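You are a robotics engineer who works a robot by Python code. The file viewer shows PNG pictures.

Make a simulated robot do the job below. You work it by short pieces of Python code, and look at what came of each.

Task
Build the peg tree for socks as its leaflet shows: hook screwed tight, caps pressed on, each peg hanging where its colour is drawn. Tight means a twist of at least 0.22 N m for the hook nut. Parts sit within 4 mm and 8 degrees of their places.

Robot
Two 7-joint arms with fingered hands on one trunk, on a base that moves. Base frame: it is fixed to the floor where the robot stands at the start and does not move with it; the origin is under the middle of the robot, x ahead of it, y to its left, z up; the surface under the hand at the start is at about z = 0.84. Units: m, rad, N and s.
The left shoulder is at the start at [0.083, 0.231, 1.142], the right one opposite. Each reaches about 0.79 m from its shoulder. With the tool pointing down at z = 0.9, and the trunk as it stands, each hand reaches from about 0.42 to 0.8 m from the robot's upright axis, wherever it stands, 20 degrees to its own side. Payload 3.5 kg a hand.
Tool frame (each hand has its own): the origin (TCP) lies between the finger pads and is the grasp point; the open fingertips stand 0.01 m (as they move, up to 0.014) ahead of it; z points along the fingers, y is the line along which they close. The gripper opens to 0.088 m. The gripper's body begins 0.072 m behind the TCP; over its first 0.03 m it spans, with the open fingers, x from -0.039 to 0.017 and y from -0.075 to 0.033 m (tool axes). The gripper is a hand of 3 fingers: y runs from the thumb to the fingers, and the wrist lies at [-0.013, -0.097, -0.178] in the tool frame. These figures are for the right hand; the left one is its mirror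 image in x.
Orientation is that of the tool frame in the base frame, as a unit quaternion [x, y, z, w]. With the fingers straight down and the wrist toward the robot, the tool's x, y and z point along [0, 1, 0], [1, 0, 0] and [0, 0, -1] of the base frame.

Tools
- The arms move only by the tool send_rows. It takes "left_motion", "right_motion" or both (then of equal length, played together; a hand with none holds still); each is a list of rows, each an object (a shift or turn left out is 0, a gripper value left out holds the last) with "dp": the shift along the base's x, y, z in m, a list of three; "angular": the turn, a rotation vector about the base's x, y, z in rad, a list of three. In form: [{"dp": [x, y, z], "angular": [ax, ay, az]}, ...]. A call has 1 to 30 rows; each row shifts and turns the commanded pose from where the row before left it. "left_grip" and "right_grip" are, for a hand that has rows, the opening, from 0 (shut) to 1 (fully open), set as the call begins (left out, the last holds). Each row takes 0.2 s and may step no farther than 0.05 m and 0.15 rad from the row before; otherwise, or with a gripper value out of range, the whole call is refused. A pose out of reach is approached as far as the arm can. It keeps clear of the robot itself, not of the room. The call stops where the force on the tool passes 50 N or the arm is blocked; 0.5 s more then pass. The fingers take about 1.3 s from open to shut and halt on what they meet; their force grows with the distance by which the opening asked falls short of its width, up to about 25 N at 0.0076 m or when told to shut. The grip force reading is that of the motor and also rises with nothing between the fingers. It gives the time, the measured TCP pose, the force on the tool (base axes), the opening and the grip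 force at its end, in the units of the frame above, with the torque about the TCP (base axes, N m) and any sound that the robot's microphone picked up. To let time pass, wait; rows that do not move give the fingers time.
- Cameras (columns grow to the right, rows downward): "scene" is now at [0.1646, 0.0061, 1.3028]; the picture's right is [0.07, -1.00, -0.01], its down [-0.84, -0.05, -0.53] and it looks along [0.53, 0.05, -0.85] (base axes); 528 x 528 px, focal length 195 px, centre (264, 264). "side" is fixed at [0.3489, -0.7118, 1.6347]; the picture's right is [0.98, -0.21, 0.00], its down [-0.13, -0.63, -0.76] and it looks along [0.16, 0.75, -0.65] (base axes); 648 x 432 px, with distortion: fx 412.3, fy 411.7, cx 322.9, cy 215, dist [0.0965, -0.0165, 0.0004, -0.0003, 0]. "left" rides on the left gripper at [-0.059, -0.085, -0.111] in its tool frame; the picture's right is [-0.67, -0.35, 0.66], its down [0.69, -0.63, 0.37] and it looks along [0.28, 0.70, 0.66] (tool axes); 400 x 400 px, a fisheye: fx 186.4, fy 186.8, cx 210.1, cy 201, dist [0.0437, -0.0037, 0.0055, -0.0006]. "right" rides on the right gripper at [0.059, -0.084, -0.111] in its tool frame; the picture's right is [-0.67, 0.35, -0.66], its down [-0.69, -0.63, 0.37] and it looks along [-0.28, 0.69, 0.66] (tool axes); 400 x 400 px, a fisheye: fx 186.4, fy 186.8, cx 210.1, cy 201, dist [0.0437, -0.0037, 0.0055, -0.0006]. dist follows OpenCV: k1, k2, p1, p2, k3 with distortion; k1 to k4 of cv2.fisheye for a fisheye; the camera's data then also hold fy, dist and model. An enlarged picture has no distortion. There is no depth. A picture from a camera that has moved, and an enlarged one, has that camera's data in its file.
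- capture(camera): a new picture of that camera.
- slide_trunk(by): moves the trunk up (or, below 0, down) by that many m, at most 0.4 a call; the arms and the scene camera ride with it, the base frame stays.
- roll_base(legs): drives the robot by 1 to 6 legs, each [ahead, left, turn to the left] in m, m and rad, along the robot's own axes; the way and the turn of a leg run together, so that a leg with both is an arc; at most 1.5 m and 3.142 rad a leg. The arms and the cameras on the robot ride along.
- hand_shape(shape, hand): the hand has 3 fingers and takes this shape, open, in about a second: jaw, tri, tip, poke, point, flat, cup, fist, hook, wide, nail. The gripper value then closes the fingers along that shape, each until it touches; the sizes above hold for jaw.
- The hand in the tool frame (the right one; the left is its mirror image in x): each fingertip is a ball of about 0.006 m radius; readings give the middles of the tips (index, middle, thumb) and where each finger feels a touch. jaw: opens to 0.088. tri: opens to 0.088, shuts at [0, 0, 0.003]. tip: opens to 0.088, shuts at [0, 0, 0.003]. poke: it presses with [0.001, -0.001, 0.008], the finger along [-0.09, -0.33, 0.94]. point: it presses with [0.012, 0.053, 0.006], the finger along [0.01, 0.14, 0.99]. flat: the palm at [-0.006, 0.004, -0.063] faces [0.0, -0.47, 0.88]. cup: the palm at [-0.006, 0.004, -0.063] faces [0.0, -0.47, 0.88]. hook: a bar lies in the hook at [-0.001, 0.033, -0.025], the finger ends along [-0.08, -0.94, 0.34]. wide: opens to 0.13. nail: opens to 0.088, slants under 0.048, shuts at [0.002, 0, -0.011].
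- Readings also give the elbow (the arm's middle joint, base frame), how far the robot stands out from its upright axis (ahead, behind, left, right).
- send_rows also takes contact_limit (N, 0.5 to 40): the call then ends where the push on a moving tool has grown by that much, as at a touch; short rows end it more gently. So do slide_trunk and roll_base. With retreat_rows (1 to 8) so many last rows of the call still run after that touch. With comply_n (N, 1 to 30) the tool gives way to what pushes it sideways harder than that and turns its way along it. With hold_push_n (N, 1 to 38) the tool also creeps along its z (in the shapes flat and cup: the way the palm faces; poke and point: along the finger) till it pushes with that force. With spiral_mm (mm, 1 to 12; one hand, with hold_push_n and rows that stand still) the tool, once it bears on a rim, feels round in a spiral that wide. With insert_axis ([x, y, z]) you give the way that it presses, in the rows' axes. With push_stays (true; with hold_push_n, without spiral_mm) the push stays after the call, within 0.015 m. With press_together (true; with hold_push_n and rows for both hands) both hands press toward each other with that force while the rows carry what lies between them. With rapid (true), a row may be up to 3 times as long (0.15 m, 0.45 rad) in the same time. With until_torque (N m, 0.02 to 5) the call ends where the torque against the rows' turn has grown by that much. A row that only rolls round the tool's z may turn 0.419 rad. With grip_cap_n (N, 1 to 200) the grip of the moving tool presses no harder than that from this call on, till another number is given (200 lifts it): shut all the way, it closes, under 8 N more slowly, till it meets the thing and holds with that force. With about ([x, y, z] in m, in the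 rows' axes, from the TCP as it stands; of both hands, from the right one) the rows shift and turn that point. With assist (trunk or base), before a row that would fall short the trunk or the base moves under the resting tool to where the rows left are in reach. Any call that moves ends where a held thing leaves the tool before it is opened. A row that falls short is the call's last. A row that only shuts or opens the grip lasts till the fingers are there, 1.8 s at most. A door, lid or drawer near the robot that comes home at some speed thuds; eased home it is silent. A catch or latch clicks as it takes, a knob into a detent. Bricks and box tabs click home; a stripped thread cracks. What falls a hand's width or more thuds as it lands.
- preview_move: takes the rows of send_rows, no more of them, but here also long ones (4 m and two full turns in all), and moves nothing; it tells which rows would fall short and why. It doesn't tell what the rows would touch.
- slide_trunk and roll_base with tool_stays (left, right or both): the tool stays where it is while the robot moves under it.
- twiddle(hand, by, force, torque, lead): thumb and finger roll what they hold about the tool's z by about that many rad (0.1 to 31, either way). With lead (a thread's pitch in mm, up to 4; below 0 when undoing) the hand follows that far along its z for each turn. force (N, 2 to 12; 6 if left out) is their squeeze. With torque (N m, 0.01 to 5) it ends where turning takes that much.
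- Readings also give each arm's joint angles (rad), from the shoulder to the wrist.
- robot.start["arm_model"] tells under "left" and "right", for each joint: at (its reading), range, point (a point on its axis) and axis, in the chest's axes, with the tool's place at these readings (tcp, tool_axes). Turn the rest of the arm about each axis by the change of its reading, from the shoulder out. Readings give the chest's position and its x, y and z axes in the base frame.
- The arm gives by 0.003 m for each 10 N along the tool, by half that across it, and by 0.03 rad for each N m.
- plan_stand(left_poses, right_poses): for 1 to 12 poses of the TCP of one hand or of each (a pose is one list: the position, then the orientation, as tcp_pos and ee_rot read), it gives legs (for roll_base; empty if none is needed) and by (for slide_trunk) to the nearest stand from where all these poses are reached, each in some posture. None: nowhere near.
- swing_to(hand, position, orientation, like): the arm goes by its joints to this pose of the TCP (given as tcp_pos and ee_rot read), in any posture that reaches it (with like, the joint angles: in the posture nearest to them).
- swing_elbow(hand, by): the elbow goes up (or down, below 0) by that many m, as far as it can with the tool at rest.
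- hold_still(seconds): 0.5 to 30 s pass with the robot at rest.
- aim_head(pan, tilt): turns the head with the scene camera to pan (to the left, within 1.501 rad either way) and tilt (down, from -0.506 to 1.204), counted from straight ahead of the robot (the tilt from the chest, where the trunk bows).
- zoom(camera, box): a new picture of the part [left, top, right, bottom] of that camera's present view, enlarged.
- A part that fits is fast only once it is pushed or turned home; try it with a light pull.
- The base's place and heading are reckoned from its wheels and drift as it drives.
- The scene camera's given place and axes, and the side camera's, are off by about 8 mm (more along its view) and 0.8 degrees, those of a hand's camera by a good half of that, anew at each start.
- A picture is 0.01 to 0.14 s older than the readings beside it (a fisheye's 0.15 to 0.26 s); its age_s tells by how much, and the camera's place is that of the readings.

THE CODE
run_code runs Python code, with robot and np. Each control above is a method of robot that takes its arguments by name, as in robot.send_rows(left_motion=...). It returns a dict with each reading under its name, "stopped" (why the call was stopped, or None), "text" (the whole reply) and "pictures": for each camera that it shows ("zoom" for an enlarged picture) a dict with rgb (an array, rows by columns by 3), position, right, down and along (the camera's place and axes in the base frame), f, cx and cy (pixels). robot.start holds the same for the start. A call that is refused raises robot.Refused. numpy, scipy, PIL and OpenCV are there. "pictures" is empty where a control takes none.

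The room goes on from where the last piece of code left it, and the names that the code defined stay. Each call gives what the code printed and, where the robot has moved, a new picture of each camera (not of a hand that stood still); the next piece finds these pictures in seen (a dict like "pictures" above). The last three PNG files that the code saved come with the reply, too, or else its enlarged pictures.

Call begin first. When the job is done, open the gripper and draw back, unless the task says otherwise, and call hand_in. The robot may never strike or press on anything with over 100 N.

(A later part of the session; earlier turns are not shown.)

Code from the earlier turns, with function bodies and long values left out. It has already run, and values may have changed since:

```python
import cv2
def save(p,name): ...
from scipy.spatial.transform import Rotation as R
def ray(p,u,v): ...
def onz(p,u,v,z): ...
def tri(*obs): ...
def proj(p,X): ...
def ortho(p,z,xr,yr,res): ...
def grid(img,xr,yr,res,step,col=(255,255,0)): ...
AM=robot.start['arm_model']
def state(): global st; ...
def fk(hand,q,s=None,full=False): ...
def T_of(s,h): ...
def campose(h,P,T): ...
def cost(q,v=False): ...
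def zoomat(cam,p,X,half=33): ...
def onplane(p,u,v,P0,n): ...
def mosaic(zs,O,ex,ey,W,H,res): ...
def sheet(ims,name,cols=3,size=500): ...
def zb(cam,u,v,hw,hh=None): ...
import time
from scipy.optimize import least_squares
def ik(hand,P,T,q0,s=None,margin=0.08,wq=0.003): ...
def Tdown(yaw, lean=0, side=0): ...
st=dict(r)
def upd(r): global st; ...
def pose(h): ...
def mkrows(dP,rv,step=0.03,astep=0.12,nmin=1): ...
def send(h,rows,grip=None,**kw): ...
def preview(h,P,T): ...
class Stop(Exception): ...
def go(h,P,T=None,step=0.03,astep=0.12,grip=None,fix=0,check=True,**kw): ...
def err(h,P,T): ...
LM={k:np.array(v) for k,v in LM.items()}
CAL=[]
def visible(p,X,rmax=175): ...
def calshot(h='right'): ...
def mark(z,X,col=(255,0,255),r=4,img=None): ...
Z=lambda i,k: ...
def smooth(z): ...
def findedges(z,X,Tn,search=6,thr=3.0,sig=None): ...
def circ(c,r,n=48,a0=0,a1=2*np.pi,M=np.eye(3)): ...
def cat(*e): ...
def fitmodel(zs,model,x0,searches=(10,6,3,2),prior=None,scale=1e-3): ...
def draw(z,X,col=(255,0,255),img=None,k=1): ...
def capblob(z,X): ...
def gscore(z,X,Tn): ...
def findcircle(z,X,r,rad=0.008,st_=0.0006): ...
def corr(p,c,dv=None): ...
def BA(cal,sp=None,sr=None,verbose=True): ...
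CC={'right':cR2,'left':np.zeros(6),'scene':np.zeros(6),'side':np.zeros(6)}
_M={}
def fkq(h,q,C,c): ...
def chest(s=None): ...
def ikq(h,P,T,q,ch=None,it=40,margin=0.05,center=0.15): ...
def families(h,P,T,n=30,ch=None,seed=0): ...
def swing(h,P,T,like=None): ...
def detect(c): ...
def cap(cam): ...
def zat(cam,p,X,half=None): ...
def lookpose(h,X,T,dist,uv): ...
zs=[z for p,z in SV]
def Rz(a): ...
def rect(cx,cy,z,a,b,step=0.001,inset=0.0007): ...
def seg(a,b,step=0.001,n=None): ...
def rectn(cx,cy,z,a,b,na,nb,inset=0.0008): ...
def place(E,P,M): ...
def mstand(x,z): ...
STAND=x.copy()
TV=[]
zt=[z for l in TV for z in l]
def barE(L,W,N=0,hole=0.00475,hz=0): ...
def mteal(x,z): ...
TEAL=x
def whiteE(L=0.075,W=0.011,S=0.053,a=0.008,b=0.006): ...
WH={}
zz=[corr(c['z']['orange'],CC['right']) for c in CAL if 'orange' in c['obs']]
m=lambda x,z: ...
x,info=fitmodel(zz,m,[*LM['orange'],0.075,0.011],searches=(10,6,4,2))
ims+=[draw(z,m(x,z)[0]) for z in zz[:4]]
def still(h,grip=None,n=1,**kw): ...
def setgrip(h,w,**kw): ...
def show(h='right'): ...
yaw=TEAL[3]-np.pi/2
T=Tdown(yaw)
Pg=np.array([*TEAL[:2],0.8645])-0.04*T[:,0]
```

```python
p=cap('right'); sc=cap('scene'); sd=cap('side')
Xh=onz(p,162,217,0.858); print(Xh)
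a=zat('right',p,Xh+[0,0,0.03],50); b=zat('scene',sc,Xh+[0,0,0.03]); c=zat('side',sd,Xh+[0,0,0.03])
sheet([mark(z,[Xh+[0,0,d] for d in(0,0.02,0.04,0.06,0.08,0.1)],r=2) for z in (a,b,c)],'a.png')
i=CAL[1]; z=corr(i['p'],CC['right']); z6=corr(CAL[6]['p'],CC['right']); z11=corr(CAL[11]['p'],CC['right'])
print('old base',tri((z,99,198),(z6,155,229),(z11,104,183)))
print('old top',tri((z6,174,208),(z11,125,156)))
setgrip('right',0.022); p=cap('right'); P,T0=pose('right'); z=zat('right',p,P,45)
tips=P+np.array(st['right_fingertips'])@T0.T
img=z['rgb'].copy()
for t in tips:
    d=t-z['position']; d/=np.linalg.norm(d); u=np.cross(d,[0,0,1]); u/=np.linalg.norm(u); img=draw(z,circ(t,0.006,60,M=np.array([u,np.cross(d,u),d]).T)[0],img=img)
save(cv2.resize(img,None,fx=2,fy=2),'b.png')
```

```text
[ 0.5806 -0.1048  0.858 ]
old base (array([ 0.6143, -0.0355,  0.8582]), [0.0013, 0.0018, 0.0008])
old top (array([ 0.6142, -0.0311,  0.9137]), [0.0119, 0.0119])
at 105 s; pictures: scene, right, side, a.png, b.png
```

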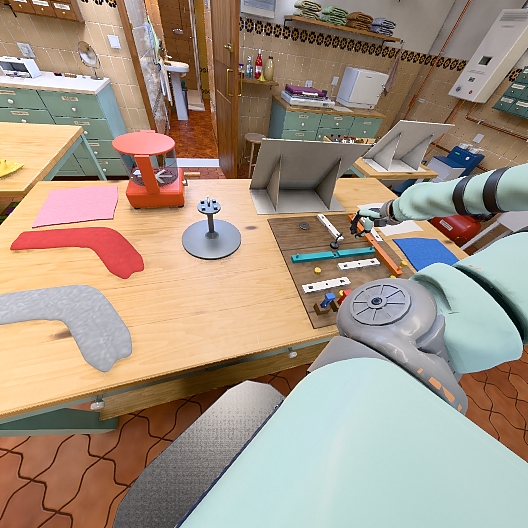

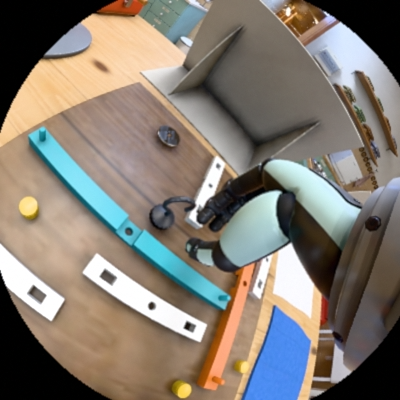

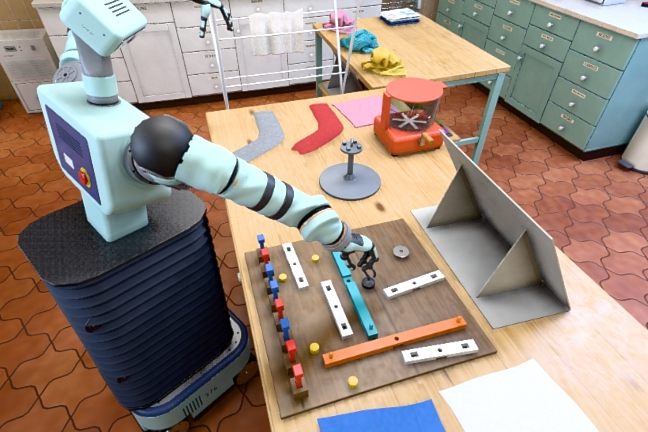

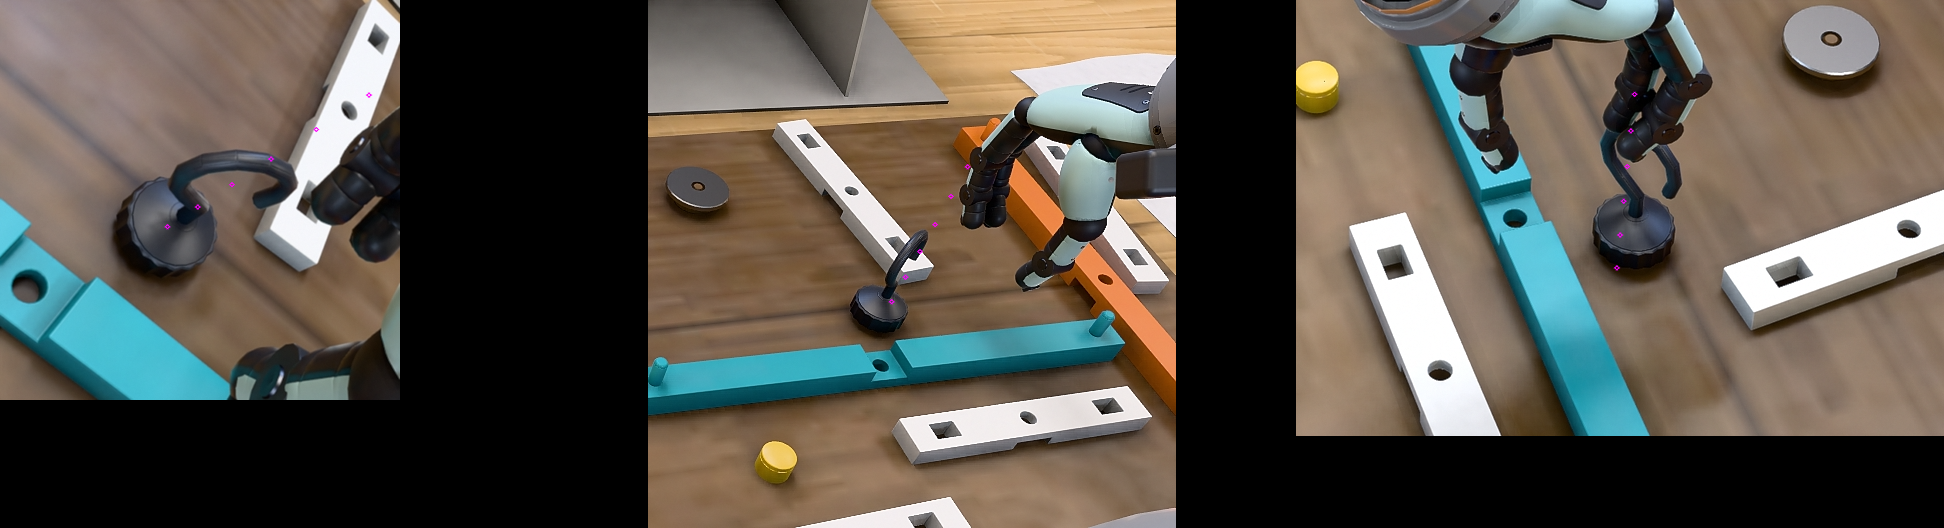

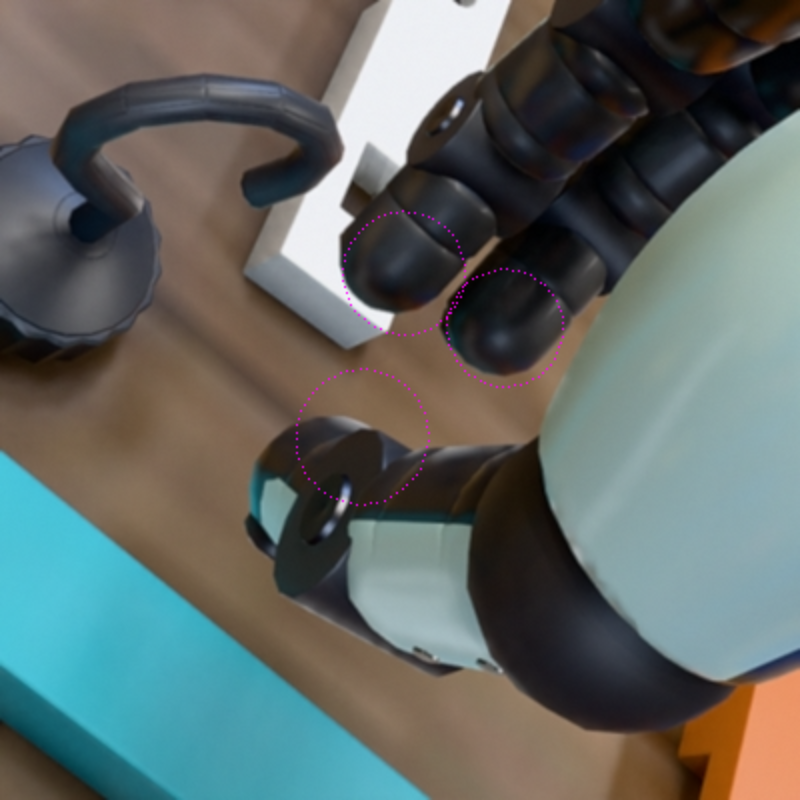

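```python
P,T=pose('right')
go('right',P+[0.01,0,0.05],T,step=0.006); show()
go('right',(0.62,0.0,1.12),T,step=0.015); show()
go('right',(0.62,0.1,1.22),T,step=0.02); show()
TR_=[]
def rec():
    x,y,a=st['robot x, y, heading']; C,c=chest(); Cl=Rz(a).T@C; cl=Rz(a).T@(c-[x,y,0]); TR_.append((st['trunk travel left (down, up)'][0],*cl,np.arctan2(-Cl[2,0],Cl[0,0]))); print(np.array(TR_[-1]),st['right_tcp_pos'],st['right_elbow'],st['left_tcp_pos'])
rec()
for by in(-0.07,-0.07,0.24,-0.1):
    upd(robot.slide_trunk(by=by)); rec()
```

```text
Traceback (most recent call last):
  File "code36", line 3, in <module>
    go('right',P+[0.01,0,0.05],T,step=0.006); show()
    ~~^^^^^^^^^^^^^^^^^^^^^^^^^^^^^^^^^^^^^^
  File "code20", line 8, in go
    if 'every row is in reach' not in pv['text']: raise Stop(pv['text'])
                                                  ^^^^^^^^^^^^^^^^^^^^^^
Stop: right hand would fall short: row 2 (row 2: joint 2 at its end (1 is at the shoulder); short by 0.009 m and 0.0 rad; another posture of the arm reaches the last pose; with assist the robot looks for a place from which the rows are in reach)
right fingertips at the last pose, as now bent (base frame): [[0.561, -0.122, 0.993], [0.567, -0.135, 0.993], [0.543, -0.127, 0.995]]
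at 105 s; pictures: scene, side
```

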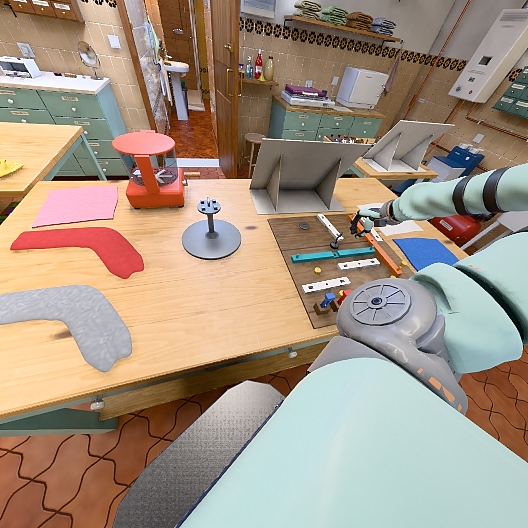

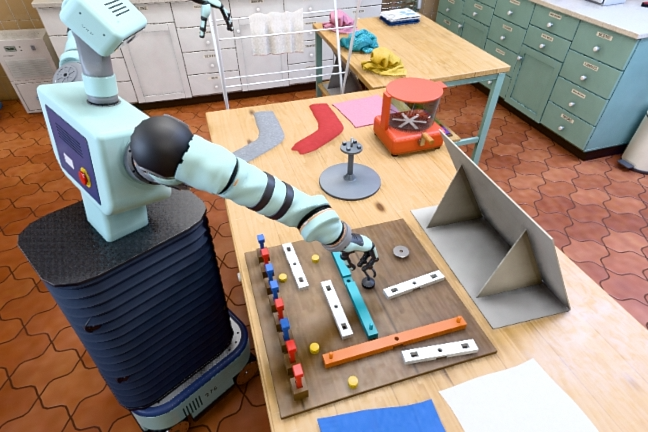

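```python
TR_=[]
def rec():
    x,y,a=st['robot x, y, heading']; C,c=chest(); Cl=Rz(a).T@C; cl=Rz(a).T@(c-[x,y,0]); TR_.append((st['trunk travel left (down, up)'][0],*cl,np.arctan2(-Cl[2,0],Cl[0,0]))); print(np.array(TR_[-1]),st['right_tcp_pos'],st['right_elbow'],st['left_tcp_pos'],st['stopped'])
rec()
upd(robot.slide_trunk(by=0.15)); rec(); show()
P=np.array([0.62,0.12,1.3]);T=Tdown(0.2)
q,e,m,ps=ikq('right',P,T,[1.8,1.9,-1.8,2.0,1.3,-1.0,1.7]); print(q,e,m,ps[3])
go('right',(0.6,-0.03,1.15),pose('right')[1],step=0.015); show()
go('right',P+[0,0,0.05],T,step=0.02); show()
```

```text
[-0.201   0.0233 -0.001   1.1222  0.173 ] [0.542, -0.1251, 0.9453] [0.2164, -0.1308, 1.3031] [0.3158, 0.65, 1.224] None
[-0.351  -0.0185 -0.0012  1.2745  0.0325] [0.5409, -0.1272, 1.0943] [0.2189, -0.152, 1.4511] [0.3149, 0.652, 1.3734] None
tcp [0.5409, -0.1272, 1.0943] F [0.0, 0.0, 0.0] Tq [-0.03, 0.0, -0.02] w 0.0225 gf 0.0 tips [[0.0053, 0.0164, 0.0033], [-0.0088, 0.0174, 0.0027], [-0.0014, -0.0178, 0.0017]] q [0.689, 2.363, -1.456, 1.96, 1.932, -0.257, 0.387] elbow [0.2189, -0.152, 1.4511] stop None
[ 1.841   1.7906 -1.4649  1.7575  1.9894 -1.5779  1.2038] 4.996003610813204e-16 0.7557769853176417 [ 0.3426 -0.1173  1.3998]
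tcp [0.6, -0.0306, 1.1506] F [-0.2, 0.4, 0.8] Tq [-0.02, -0.01, -0.02] w 0.0225 gf 0.1 tips [[0.0053, 0.0164, 0.0033], [-0.0088, 0.0174, 0.0027], [-0.0014, -0.0178, 0.0017]] q [0.517, 2.255, -0.915, 1.918, 1.819, -0.641, 0.89] elbow [0.2546, -0.1412, 1.4458] stop None
   right joints allow a turn about the tool's z of: [0.873, 0.0]
tcp [0.6215, 0.1217, 1.3525] F [-0.2, -0.8, 0.6] Tq [-0.03, -0.01, -0.06] w 0.0224 gf 0.1 tips [[0.0053, 0.0164, 0.0033], [-0.0088, 0.0174, 0.0027], [-0.0014, -0.0178, 0.0017]] q [1.164, 1.559, -0.389, 1.614, 2.082, -2.155, 1.388] elbow [0.3848, -0.0861, 1.3502] stop None
   right joints allow a turn about the tool's z of: [1.571, -1.396]
at 113 s; pictures: scene, right, left, side
```

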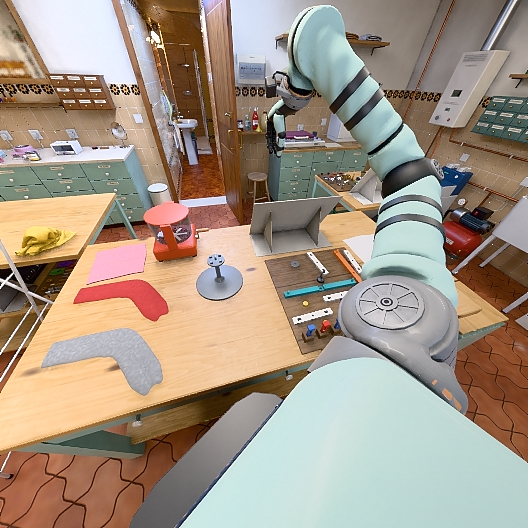

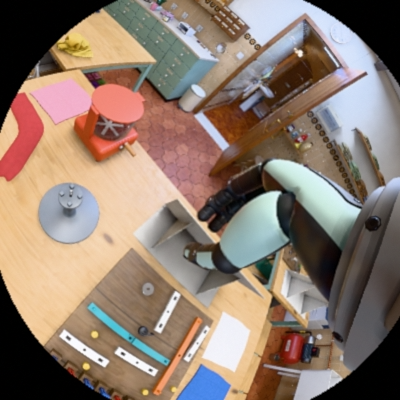

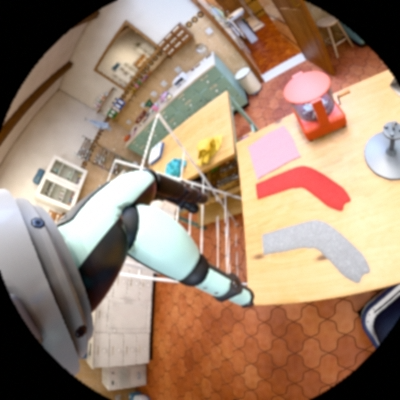

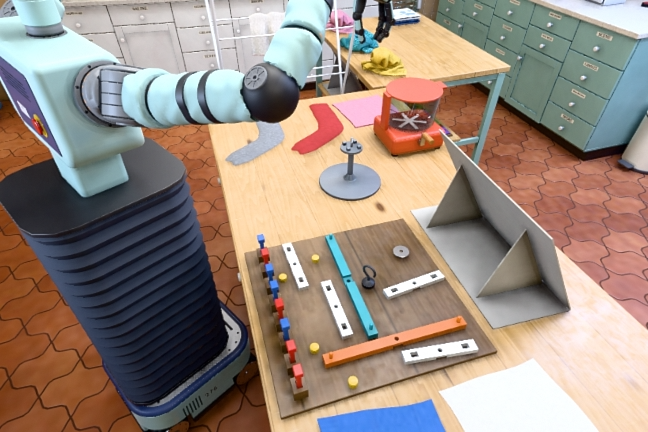

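```python
LM['tip']=STAND[:3]+[0,0,STAND[5]]; LM.pop('stand',None)
FX={'scene':[],'side':[]}
def rawz(cam,p,X):
    H,W=p['rgb'].shape[:2]; hw=W/12; hh=hw*H/W; u,v=proj(p,X)
    if not(hw<u<W-hw and hh<v<H-hh): return None
    return robot.zoom(camera=cam,box=[int(round(u-hw)),int(round(v-hh)),int(round(u+hw)),int(round(v+hh))])['pictures']['zoom']
def fixedshot(cam):
    upd(robot.hold_still(seconds=0.5)); p=robot.capture(camera=cam)['pictures'][cam]
    FX[cam].append({k:rawz(cam,p,LM[k]) for k in('tip','w1','w3','teal','orange')}); return p
fixedshot('scene'); fixedshot('side')
for by in(-0.08,-0.07,-0.07,-0.07):
    upd(robot.slide_trunk(by=by)); rec()
upd(robot.slide_trunk(by=0.14)); rec()
upd(robot.aim_head(pan=-0.6,tilt=0.6)); fixedshot('scene')
ks=['tip','w1','w2','w3','w4','teal','orange','washer']
sheet([mark(f[k],[LM[j] for j in ks]) for f in FX['scene'] for k in ('tip','w1','w3')],'a.png')
sheet([mark(f[k],[LM[j] for j in ks]) for f in FX['side'] for k in ('tip','w1','w3','orange')],'b.png',cols=2)
```

```text
[-0.271   0.0001  0.      1.1962  0.0925] [0.6204, 0.1204, 1.2712] [0.3737, -0.0983, 1.2989] [0.3155, 0.6497, 1.2958] None
[-0.201   0.0247 -0.0001  1.1223  0.1739] [0.6188, 0.12, 1.2022] [0.3707, -0.1007, 1.2314] [0.3141, 0.6496, 1.2275] None
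[-0.131   0.0554 -0.0008  1.0451  0.2784] [0.6179, 0.1219, 1.1336] [0.3275, -0.0968, 1.2072] [0.3123, 0.6509, 1.1563] None
[-0.061   0.0919 -0.0006  0.962   0.4074] [0.6187, 0.12, 1.0628] [0.2892, -0.0668, 1.1615] [0.3124, 0.6515, 1.0868] None
[-0.201   0.0241 -0.0002  1.1214  0.1749] [0.6211, 0.1216, 1.1988] [0.2976, -0.0772, 1.3272] [0.3156, 0.6527, 1.2238] None
at 124 s; pictures: scene, right, left, side, a.png, b.png
```

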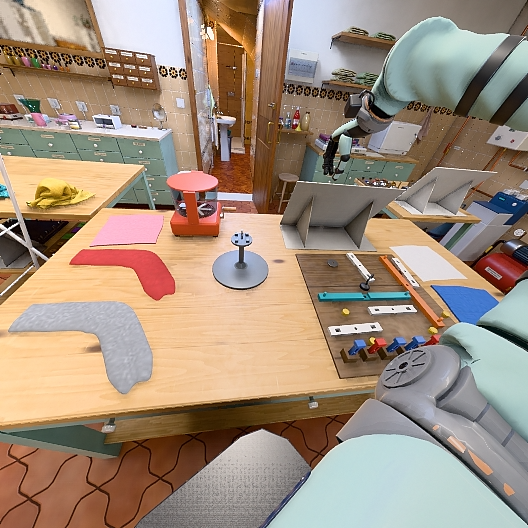

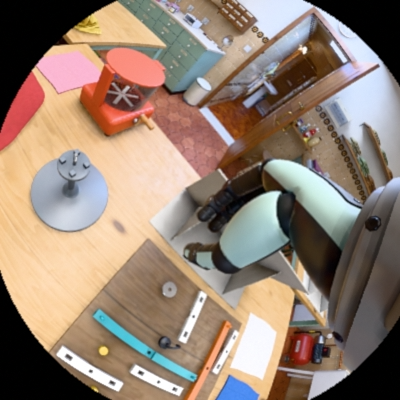

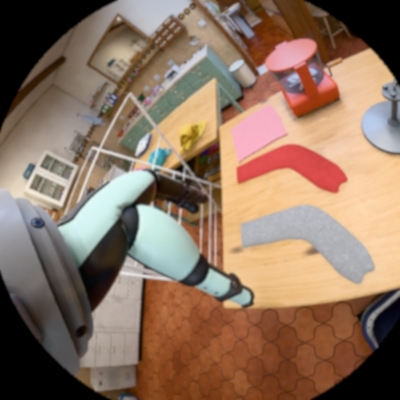

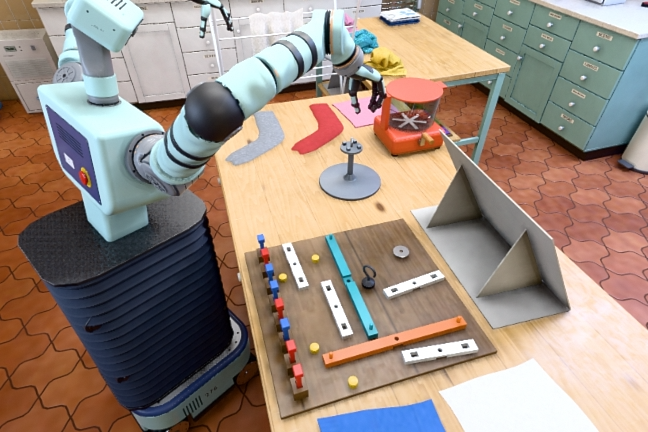

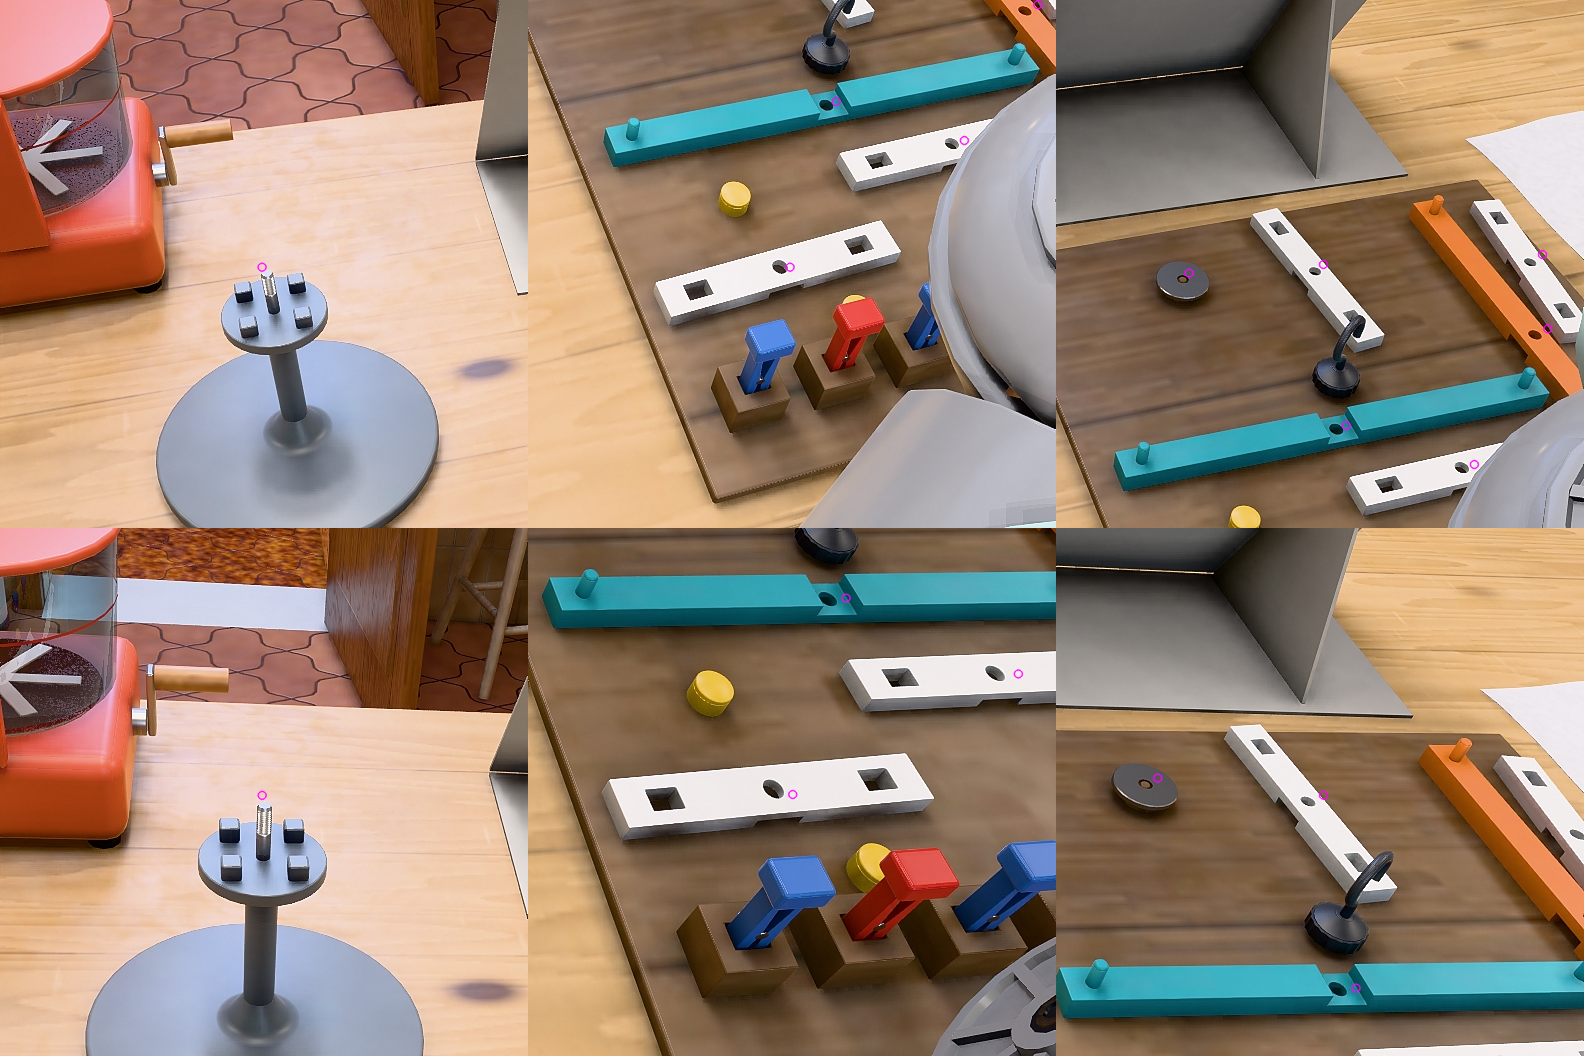

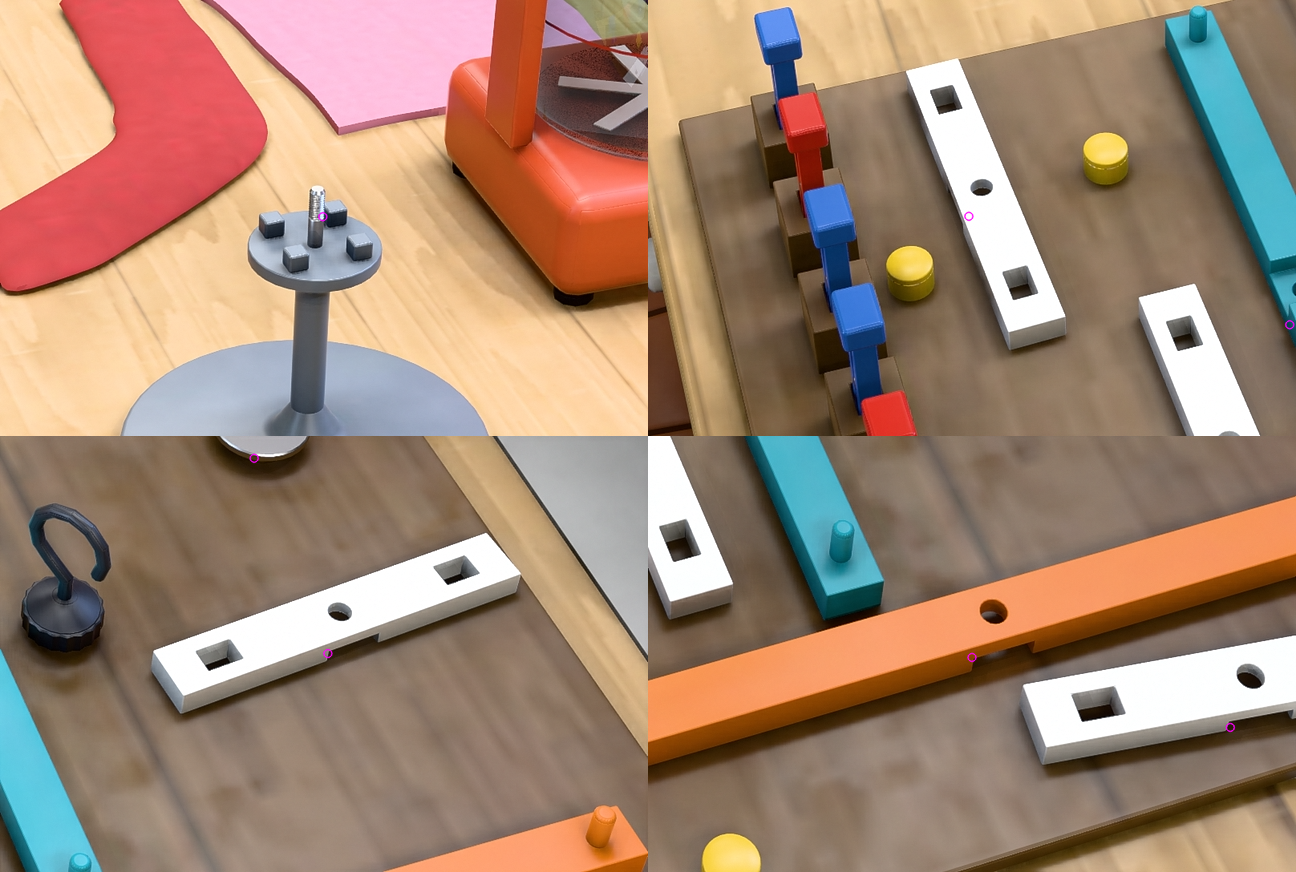

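```python
f0,f1=FX['scene']; g=FX['side'][0]
OB={'scene':[(f0['tip'],'tip',268,274),(f0['w1'],'w1',252,267),(f0['w1'],'w2',424,144),(f0['w1'],'teal',299,104),(f0['w3'],'washer',127,280),(f0['w3'],'w3',259,271),(f0['w3'],'w4',474,262),(f0['w3'],'orange',478,334),
 (f1['tip'],'tip',265,278),(f1['w1'],'w1',245,261),(f1['w1'],'w2',467,145),(f1['w1'],'teal',300,71),(f1['w3'],'washer',89,256),(f1['w3'],'w3',252,273),(f1['w3'],'teal',282,461)],
 'side':[(g['tip'],'tip',318,190),(g['w1'],'w1',334,187),(g['w3'],'w3',340,175),(g['orange'],'orange',345,175),(g['orange'],'w4',603,240)]}
for cam,ob in OB.items():
    for it in range(2):
        f=lambda x: np.r_[np.concatenate([proj(corr(z,x),LM[k])-(u,v) for z,k,u,v in ob])/0.7,x[:3]/0.01,x[3:]/0.015]
        o=least_squares(f,np.zeros(6),x_scale=1e-3); CC[cam]=o.x
        if it==0:
            nb=[]
            for z,k,u,v in ob:
                zc=corr(z,o.x)
                if k!='tip':
                    X,r_,info=findcircle(zc,onz(zc,u,v,LM[k][2]),0.0047,rad=0.001,st_=0.0003); u,v=proj(zc,X)
                nb.append((z,k,u,v))
            ob=nb
    print(cam,o.x[:3]*1e3,np.degrees(o.x[3:]),np.round(o.fun[:-6]*0.7,1))
TRK=np.array(sorted([(t[0],t[1],t[3],t[4]) for t in TR_[:-1]]+[(-0.455,-0.0261,1.3784,0.0026)]))[::-1]
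print(TRK)
def chestat(b,hgt):
    # hgt: trunk travel above its lowest stop (0.2 at start)
    cx,cz,pt=[np.interp(hgt,-TRK[:,0],TRK[:,i]) for i in(1,2,3)]
    return Rz(b[2])@R.from_euler('y',pt).as_matrix(),np.array([b[0],b[1],0])+Rz(b[2])@[cx,0,cz]
for hgt in (0.08,0.13,0.2,0.27):
    C,c=chestat(st['robot x, y, heading'],hgt); print(hgt,C@AM['right']['point'][1]+c)
```

```text
scene [ -0.8271   1.0168 -16.9612] [ 0.355   0.1467 -0.1041] [-1.1 -0.6  0.9 -0.4  0.2 -0.4  0.7 -0.   0.7  0.3  0.3  0.2 -0.1 -0.1 -0.2 -0.1 -0.4  0.1  0.3 -0.2 -0.9 -0.4 -0.2  0.3  0.4  0.7 -0.2  0.4 -0.1  0.3]
side [-13.1813  10.0573  -4.1364] [-0.1235  0.5409  0.7896] [ 0.3 -0.3 -0.1  0.5 -0.2  0.3 -0.1 -0.2  0.2 -0.2]
[[-0.061   0.0919  0.962   0.4074]
 [-0.131   0.0554  1.0451  0.2784]
 [-0.201   0.0247  1.1223  0.1739]
 [-0.201   0.0233  1.1222  0.173 ]
 [-0.271   0.0001  1.1962  0.0925]
 [-0.351  -0.0185  1.2745  0.0325]
 [-0.455  -0.0261  1.3784  0.0026]]
0.08 [0.2355 0.1492 0.9951]
0.13 [0.2123 0.1347 1.06  ]
0.2 [0.1845 0.1174 1.1433]
0.27 [0.1619 0.1032 1.2218]
at 124 s; pictures: none, as the robot has not moved
```

```python
def marg(h,q,ps,zel):
    rg=_M[h][7]
    return np.r_[q-rg[:,0],rg[:,1]-q,abs(q[5])-0.35,(ps[3,2]-zel)*6+0.3,q[3]-0.2,abs(q[1])+0.0]
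def ikb(h,P,T,q,ch,zel=1.1,it=50,gain=0.25):
    C,c=ch; rg=_M[h][7]; lo=rg[:,0]+0.02; hi=rg[:,1]-0.02; lo[3]=0.2; q=np.clip(np.array(q,float),lo,hi)
    for i in range(it):
        p,t,ps,As=fkq(h,q,C,c); e=np.r_[P-p,0.2*cv2.Rodrigues(T@t.T)[0].ravel()]
        J=np.vstack([np.cross(As,p-ps).T,0.2*As.T]); w=np.exp(-np.clip(marg(h,q,ps,zel),-0.5,3)/0.2)
        g=w[:7]-w[7:14]; g[5]+=w[14]*np.sign(q[5]); g[:3]+=w[15]*6*np.cross(As[:3],ps[3]-ps[:3])[:,2]; g[1]+=w[17]*np.sign(q[1]); g/=max(w.sum(),0.3)
        Ji=J.T@np.linalg.inv(J@J.T+1e-5*np.eye(6)); dq=Ji@e+(np.eye(7)-Ji@J)@g*gain*(i<it-6)
        q=np.clip(q+dq*min(1,0.4/(np.abs(dq).max()+1e-9)),lo,hi)
    p,t,ps,As=fkq(h,q,C,c); e=np.linalg.norm(np.r_[P-p,0.2*cv2.Rodrigues(T@t.T)[0].ravel()])
    return q,e,float(marg(h,q,ps,zel).min()),ps
SEEDS={'right':[[1.6,1.6,-1.6,1.6,1.6,-1.5,1.5],[1.6,1.6,-1.6,1.6,2.0,-1.5,-0.5],[1.6,1.6,-1.6,1.6,-2.0,1.5,-1.5],[1.2,1.6,-1.6,1.6,-1.5,1.5,0.5],[0.2,1.8,-0.5,1.6,1.5,-1.5,1.8],[1.6,1.6,-1.6,1.6,0.3,-1.5,2.2],[1.6,1.6,-1.6,1.6,2.3,1.5,1.5],[1.6,1.6,-1.6,1.6,-2.3,-1.5,-1.5]]}
def best(h,P,T,ch=None,zel=1.1,allsol=False):
    ch=ch or chest(); out=[]
    for s in SEEDS[h]:
        q,e,m,ps=ikb(h,np.array(P),T,s,ch,zel)
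        if e<0.001 and not any(np.abs(q-o[1]).max()<0.3 for o in out): out.append((m,q,ps[3]))
    out.sort(key=lambda o:-o[0])
    return out if allsol else (out[0] if out else (-9,np.zeros(7),np.zeros(3)))
SC=STAND[:3].copy(); sy=STAND[3]; ux=Rz(sy)[:,0]; uy=Rz(sy)[:,1]
d=np.degrees
tasks={'tealP':((0.54,-0.127,0.87),[3.6]),'tealPl':(SC-0.04*uy+[0,0,0.03],[5.6]),
'oraP':((0.59,-0.266,0.87),[-86,94]),'oraPl':(SC+[0,0,0.03],[-84.4,95.6]),
'washer':((0.696,-0.025,0.87),[0,-45]),'hook':((0.58,-0.105,0.87),[-45,0,-90]),
'w1':((0.42,-0.007,0.87),[6.5,-173.5]),'w2':((0.489,-0.156,0.87),[4.6,-175.4]),'w3':((0.688,-0.131,0.87),[-80,100]),'w4':((0.67,-0.308,0.87),[-92,88]),
'far':(SC+0.145*ux+[0,0,0.04],[5.6]),'near':(SC-0.145*ux+[0,0,0.04],[5.6,-174.4]),'L':(SC+0.145*uy+[0,0,0.04],[-84.4,95.6]),'R':(SC-0.145*uy+[0,0,0.04],[-84.4,95.6]),
'peg1':((0.35,0.04,0.92),[5,-85,95]),'peg8':((0.385,-0.31,0.92),[5,-85,95])}
def table(b,hs=(0.1,0.2),names=None):
    for n,(P,ys) in tasks.items():
        if names and n not in names: continue
        print(f'{n:7s}',' | '.join(f'{y:.0f}: '+' '.join('%5.2f%s'%(lambda o:(o[0],'+-'[int(o[1][5]<0)]))(best('right',P,Tdown(np.radians(y)),chestat(b,hh),zel=P[2]+0.16)) for hh in hs) for y in ys))
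t0=time.time(); table(st['robot x, y, heading']); print(time.time()-t0)
```

```text
tealP   4: -9.00+  0.07+
tealPl  6:  0.29+  0.69-
oraP    -86:  0.55-  0.56+ | 94: -9.00+ -9.00+
oraPl   -84:  0.33+  0.51+ | 96:  0.29+  0.62+
washer  0:  0.32-  0.66- | -45:  0.47-  0.88-
hook    -45: -9.00+  0.42- | 0: -9.00+  0.19- | -90:  0.48-  0.51+
w1      6: -9.00+ -9.00+ | -174:  0.14+  0.44+
w2      5: -9.00+  0.18- | -175:  0.23+  0.59+
w3      -80:  0.51-  0.62+ | 100: -9.00+ -9.00+
w4      -92:  0.59+  0.40- | 88: -9.00+ -9.00+
far     6:  0.30+  0.50-
near    6:  0.24-  0.22+ | -174:  0.37+  0.70+
L       -84: -9.00+ -9.00+ | 96:  0.34+  0.56+
R       -84:  0.26+  0.51+ | 96:  0.08+  0.56+
peg1    5: -9.00+ -9.00+ | -85: -9.00+ -9.00+ | 95: -9.00+ -9.00+
peg8    5:  0.37+  0.35+ | -85: -0.19-  0.50- | 95: -9.00+  0.63+
17.94076132774353
at 124 s; pictures: none, as the robot has not moved
```

```python
tasks.update(c1=((0.4745,0.003,0.87),[0,-85]),c2=((0.3835,-0.042,0.87),[0,-85]),c3=((0.42,-0.245,0.87),[0,-85]),c4=((0.475,-0.33,0.87),[0,-85]))
for b in ((-0.15,0.17,0.2),(-0.15,0.12,0.0)):
    print(b); table(b,hs=(0.13,0.2),names=['tealP','hook','w1','w2','peg1','peg8','c1','c2','c3','c4'])
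```

```text
(-0.15, 0.17, 0.2)
tealP   4:  0.64-  0.61-
hook    -45:  0.75-  0.88- | 0:  0.67-  0.63- | -90:  0.60+ -9.00+
w1      6:  0.30-  0.47- | -174:  0.60+  0.64+
w2      5:  0.62-  0.58- | -175:  0.18+ -9.00+
peg1    5:  0.21-  0.18+ | -85:  0.51+  0.63+ | 95:  0.51+  0.64+
peg8    5:  0.31-  0.21- | -85:  0.44-  0.39+ | 95:  0.54+  0.63+
c1      0:  0.52-  0.71- | -85:  0.59+  0.62+
c2      0:  0.28-  0.33- | -85:  0.51+  0.57+
c3      0:  0.40-  0.63- | -85:  0.36+  0.46+
c4      0:  0.51-  0.51+ | -85:  0.59-  0.63-
(-0.15, 0.12, 0.0)
tealP   4:  0.67-  0.65-
hook    -45:  0.69-  0.38- | 0:  0.65-  0.64- | -90: -9.00+ -9.00+
w1      6:  0.52-  0.71- | -174:  0.43+ -9.00+
w2      5:  0.70-  0.66- | -175: -9.00+ -9.00+
peg1    5:  0.32+  0.44- | -85:  0.61+  0.49+ | 95:  0.67+  0.72+
peg8    5:  0.59-  0.51- | -85:  0.43+  0.50+ | 95:  0.56+  0.68+
c1      0:  0.78-  0.82- | -85:  0.49+  0.28+
c2      0:  0.35+  0.52- | -85:  0.65+  0.63+
c3      0:  0.60-  0.62- | -85:  0.52+  0.56+
c4      0:  0.58-  0.58- | -85:  0.57+  0.63+
at 124 s; pictures: none, as the robot has not moved
```

```python
WR=np.eye(3); WT=np.zeros(3)   # world = WR@odom+WT
def toW(p):
    d=dict(p); d.update(position=WR@p['position']+WT,right=WR@p['right'],down=WR@p['down'],along=WR@p['along']); return d
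def fixp(cam,p): p=corr(p,CC[cam]); return p if cam=='side' else toW(p)
def cap(cam): return fixp(cam,robot.capture(camera=cam)['pictures'][cam])
def zat(cam,p,X,half=None):
    H,W=p['rgb'].shape[:2]; hw=half or W/12; hh=hw*H/W
    u,v=proj(p,np.array(X,float)); u=min(max(u,hw),W-hw); v=min(max(v,hh),H-hh)
    return fixp(cam,robot.zoom(camera=cam,box=[int(round(u-hw)),int(round(v-hh)),int(round(u+hw)),int(round(v+hh))])['pictures']['zoom'])
def pose(h): return WR@np.array(st[h+'_tcp_pos'])+WT,WR@T_of(st,h)
def chest(s=None):
    s=s or st; U,_,Vt=np.linalg.svd(np.array(s['chest axes']).T); return WR@U@Vt,WR@np.array(s['chest position'])+WT
def base():
    x,y,a=st['robot x, y, heading']; p=WR@[x,y,0]+WT; return np.array([p[0],p[1],a+np.arctan2(WR[1,0],WR[0,0])])
def mkrows(dP,rv,step=0.03,astep=0.12,nmin=1):
    dP=WR.T@np.array(dP,float); rv=WR.T@np.array(rv,float)
    n=int(max(nmin,np.ceil(np.linalg.norm(dP)/step-1e-6),np.ceil(np.linalg.norm(rv)/astep-1e-6)))
    return [dict(dp=[float(x) for x in dP/n],angular=[float(x) for x in rv/n]) for _ in range(n)]
def swing(h,P,T,like=None):
    kw={} if like is None else dict(like=[float(x) for x in like])
    r=upd(robot.swing_to(hand=h,position=[float(x) for x in WR.T@(np.array(P)-WT)],orientation=[float(x) for x in R.from_matrix(WR.T@T).as_quat()],**kw))
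    if r['stopped']: raise Stop(r['stopped'])
    return r
sc=cap('scene'); sd=cap('side')
xr=(0.25,1.0);yr=(-0.65,0.95);res=0.001
zs=[zat('scene',sc,(x,y,0.843),66) for x,y in((0.4,0.7),(0.65,0.7),(0.85,0.75),(0.45,0.45),(0.7,0.4),(0.4,0.12),(0.7,0.1),(0.7,-0.25),(0.75,-0.5),(0.45,-0.15))]
zd=[zat('side',sd,(x,y,0.843),110) for x,y in((0.45,0.7),(0.75,0.7),(0.45,0.1),(0.7,0.15),(0.5,-0.4),(0.75,-0.4),(0.35,-0.25))]
mk=lambda zz,z:mosaic(zz,np.array([xr[1],yr[1],z]),np.array([0,-1.,0]),np.array([-1.,0,0]),yr[1]-yr[0],xr[1]-xr[0],res)
A=mk(zs,0.843);B=mk(zd,0.843)
save(np.vstack([grid(A,xr,yr,res,0.1),grid(B,xr,yr,res,0.1)]),'a.png')
```

```text
at 124 s; pictures: a.png
```

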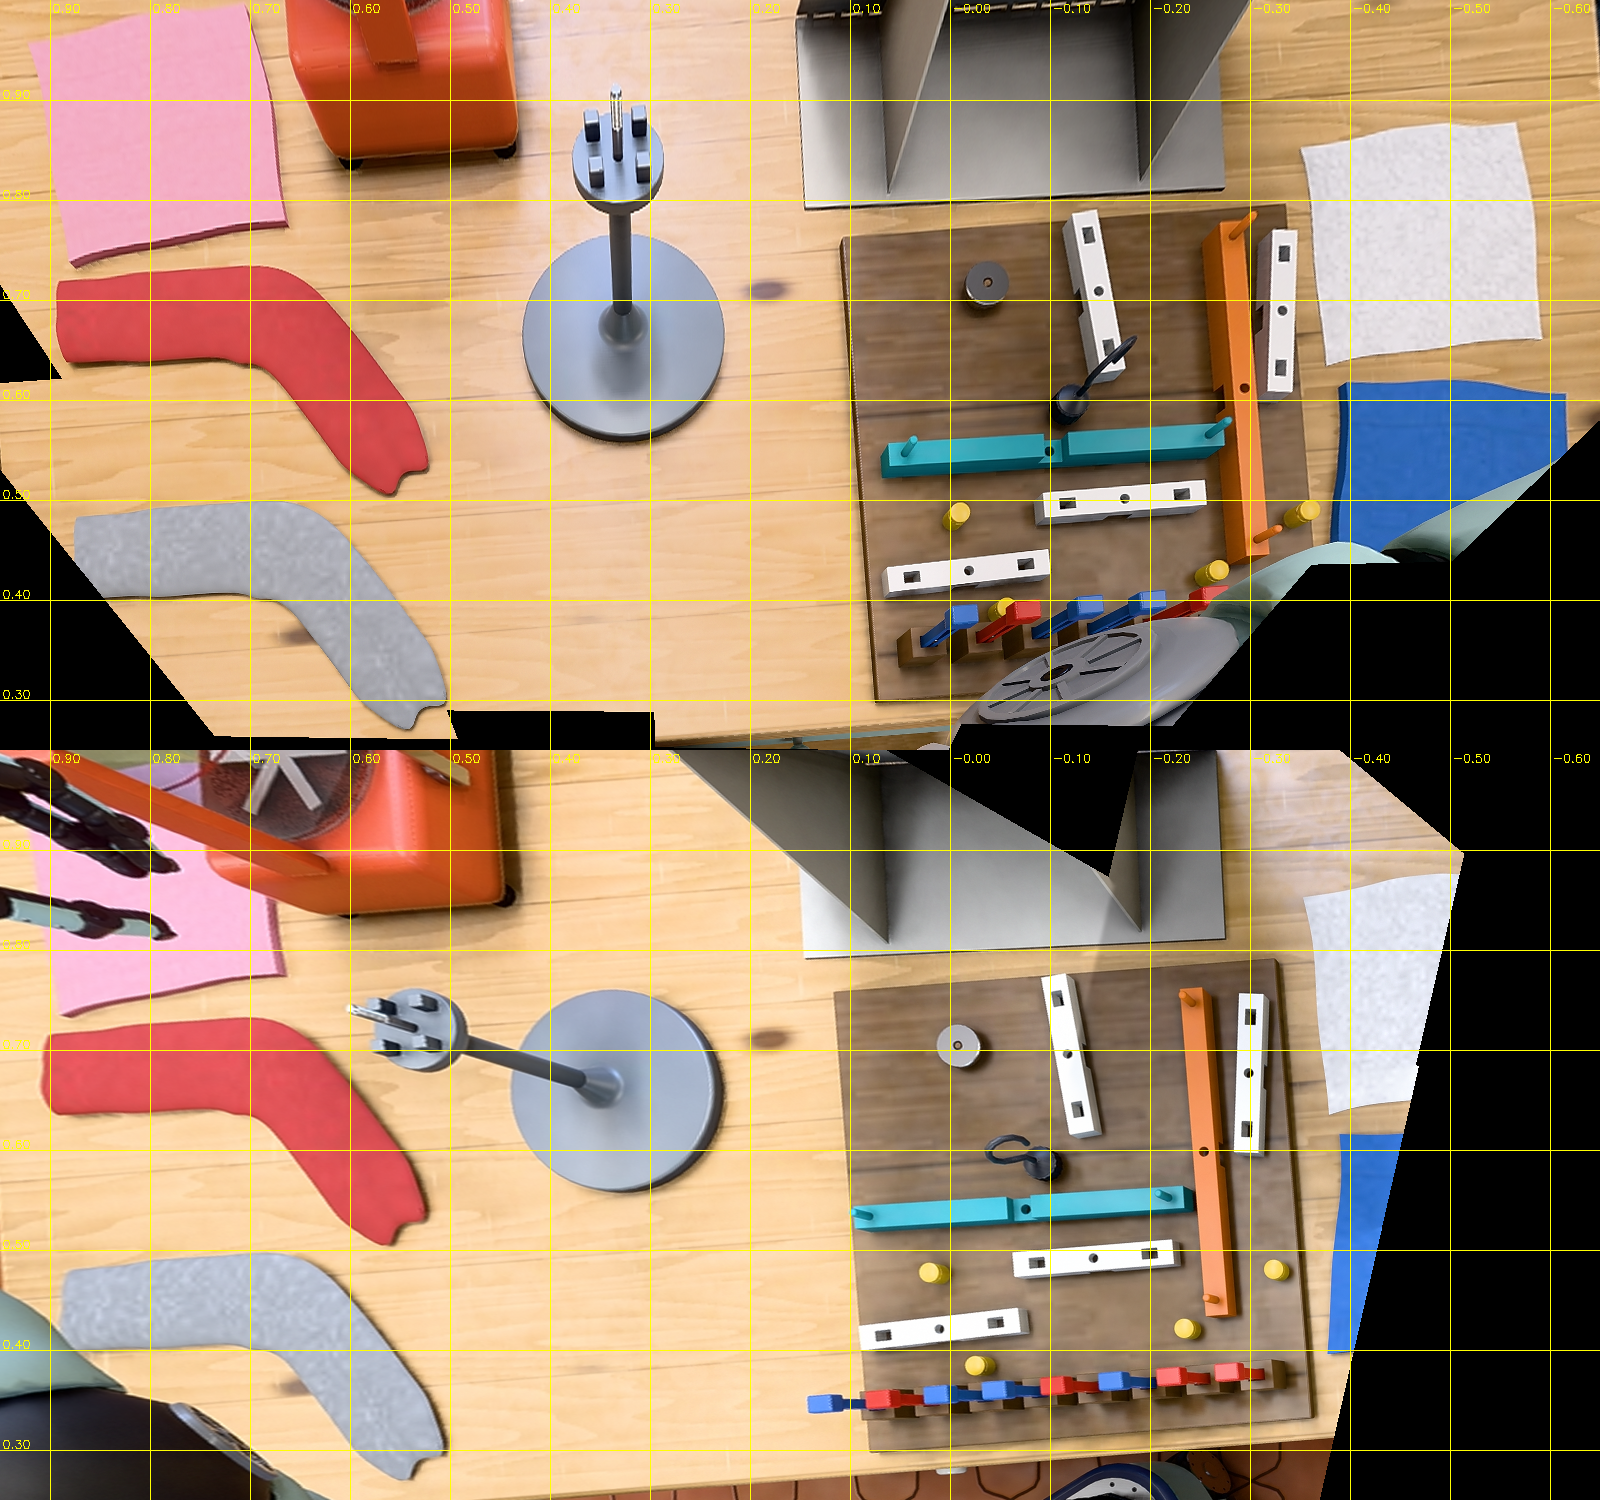

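```python
ZT=0.843
As=cv2.GaussianBlur(A,(0,0),1.5).astype(np.float32); gx=cv2.Sobel(As,cv2.CV_32F,1,0)/8; gy=cv2.Sobel(As,cv2.CV_32F,0,1)/8
ch_=np.argmax(gx**2+gy**2,2)[...,None]; gx=np.take_along_axis(gx,ch_,2)[...,0]; gy=np.take_along_axis(gy,ch_,2)[...,0]
ed=cv2.Canny((gx*8).astype(np.int16),(gy*8).astype(np.int16),30,50,L2gradient=True)
mask=np.zeros(ed.shape,np.uint8)
for poly in ([(50,255),(440,255),(440,500),(380,500),(240,375),(70,375)],[(90,495),(350,495),(455,690),(400,735),(280,610),(120,605)],[(830,230),(852,230),(885,690),(862,690)],[(840,228),(1050,212),(1050,230),(840,246)],[(1110,208),(1200,202),(1200,217),(1110,224)],[(790,100),(812,100),(815,195),(1222,178),(1222,196),(798,216)],[(1300,115),(1550,115),(1550,372),(1315,372)]):
    cv2.fillPoly(mask,[np.array(poly)],1)
vv,uu=np.nonzero((ed>0)&(mask>0)); idx=np.arange(len(uu))[::4]; uu,vv=uu[idx],vv[idx]
RX=np.stack([xr[1]-vv*res,yr[1]-uu*res,np.full(len(uu),ZT)],1); gn=np.stack([-gy[vv,uu],-gx[vv,uu]],1); gn/=np.linalg.norm(gn,axis=1,keepdims=True); RT=np.stack([-gn[:,1],gn[:,0],0*gn[:,0]],1)
cam0=sc['position']; RX=cam0+(RX-cam0)*(0.8455-cam0[2])/(ZT-cam0[2]); print(len(RX))
def reloc(verbose=True,save_=None):
    global WR,WT
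    upd(robot.hold_still(seconds=0.5)); sc=cap('scene'); c0=np.array([0.6,0.1,0])
    mdl=lambda x,z:((RX-c0)@Rz(x[2]).T+c0+[x[0],x[1],0],RT@Rz(x[2]).T)
    g=[np.array([a,b,t]) for a in np.arange(-0.03,0.031,0.005) for b in np.arange(-0.03,0.031,0.005) for t in(-0.03,-0.015,0,0.015,0.03)]
    s=[gscore(sc,*[v[::4] for v in mdl(x,0)]).mean() for x in g]; x=g[int(np.argmax(s))]
    x,i0=fitmodel([sc],mdl,x,searches=(3,2))
    zs=[zat('scene',sc,(a,b,ZT),66) for a,b in((0.42,0.62),(0.65,0.65),(0.45,0.1),(0.75,0.05),(0.75,-0.42))]
    x,info=fitmodel(zs,mdl,x,searches=(5,3,2))
    if save_: sheet([draw(z,mdl(x,z)[0]) for z in zs],save_)
    if info['n']<250: raise Stop('reloc weak %s %s'%(x,info))
    Ri=Rz(-x[2]); ti=c0-Ri@(c0+[x[0],x[1],0]); WR=Ri@WR; WT=Ri@WT+ti
    if verbose: print('reloc mm,deg',np.round(x[:2]*1e3,1),round(np.degrees(x[2]),2),info,'base',base())
reloc()
BT=base().copy(); BP=np.array([-0.15,0.12,0.0])
def leg(b0,b1):
    th=b1[2]-b0[2]; dl=Rz(-b0[2])[:2,:2]@(np.array(b1[:2])-b0[:2])
    return [[float(dl[0]),float(dl[1]),0.0],[0.0,0.0,float(th)]]
def drive(b,turn_first=False):
    b0=base()
    if turn_first:
        dl=Rz(-b[2])[:2,:2]@(np.array(b[:2])-b0[:2]); legs=[[0.,0.,float(b[2]-b0[2])],[float(dl[0]),float(dl[1]),0.]]
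    else: legs=leg(b0,b)
    legs=[l for l in legs if np.abs(l).max()>0.002]
    r=upd(robot.roll_base(legs=legs))
    if r['stopped']: raise Stop(r['stopped'])
    b1=base(); upd(robot.aim_head(pan=float(np.arctan2(0.15-b1[1],0.65-b1[0])-b1[2]+0.1),tilt=0.6))
drive(BP); print(base()); reloc(save_='a.png')
```

```text
1689
reloc mm,deg [-0.  -0.1] 0.0 {'inl': 0.24, 'n': 2051, 'med': 0.28} base [-0.007   0.2702  0.5579]
[-0.1456  0.1183  0.0099]
reloc mm,deg [-1.9  2.6] 0.28 {'inl': 0.28, 'n': 2382, 'med': 0.4} base [-0.1436  0.1193  0.005 ]
at 129 s; pictures: scene, right, left, side, a.png
```

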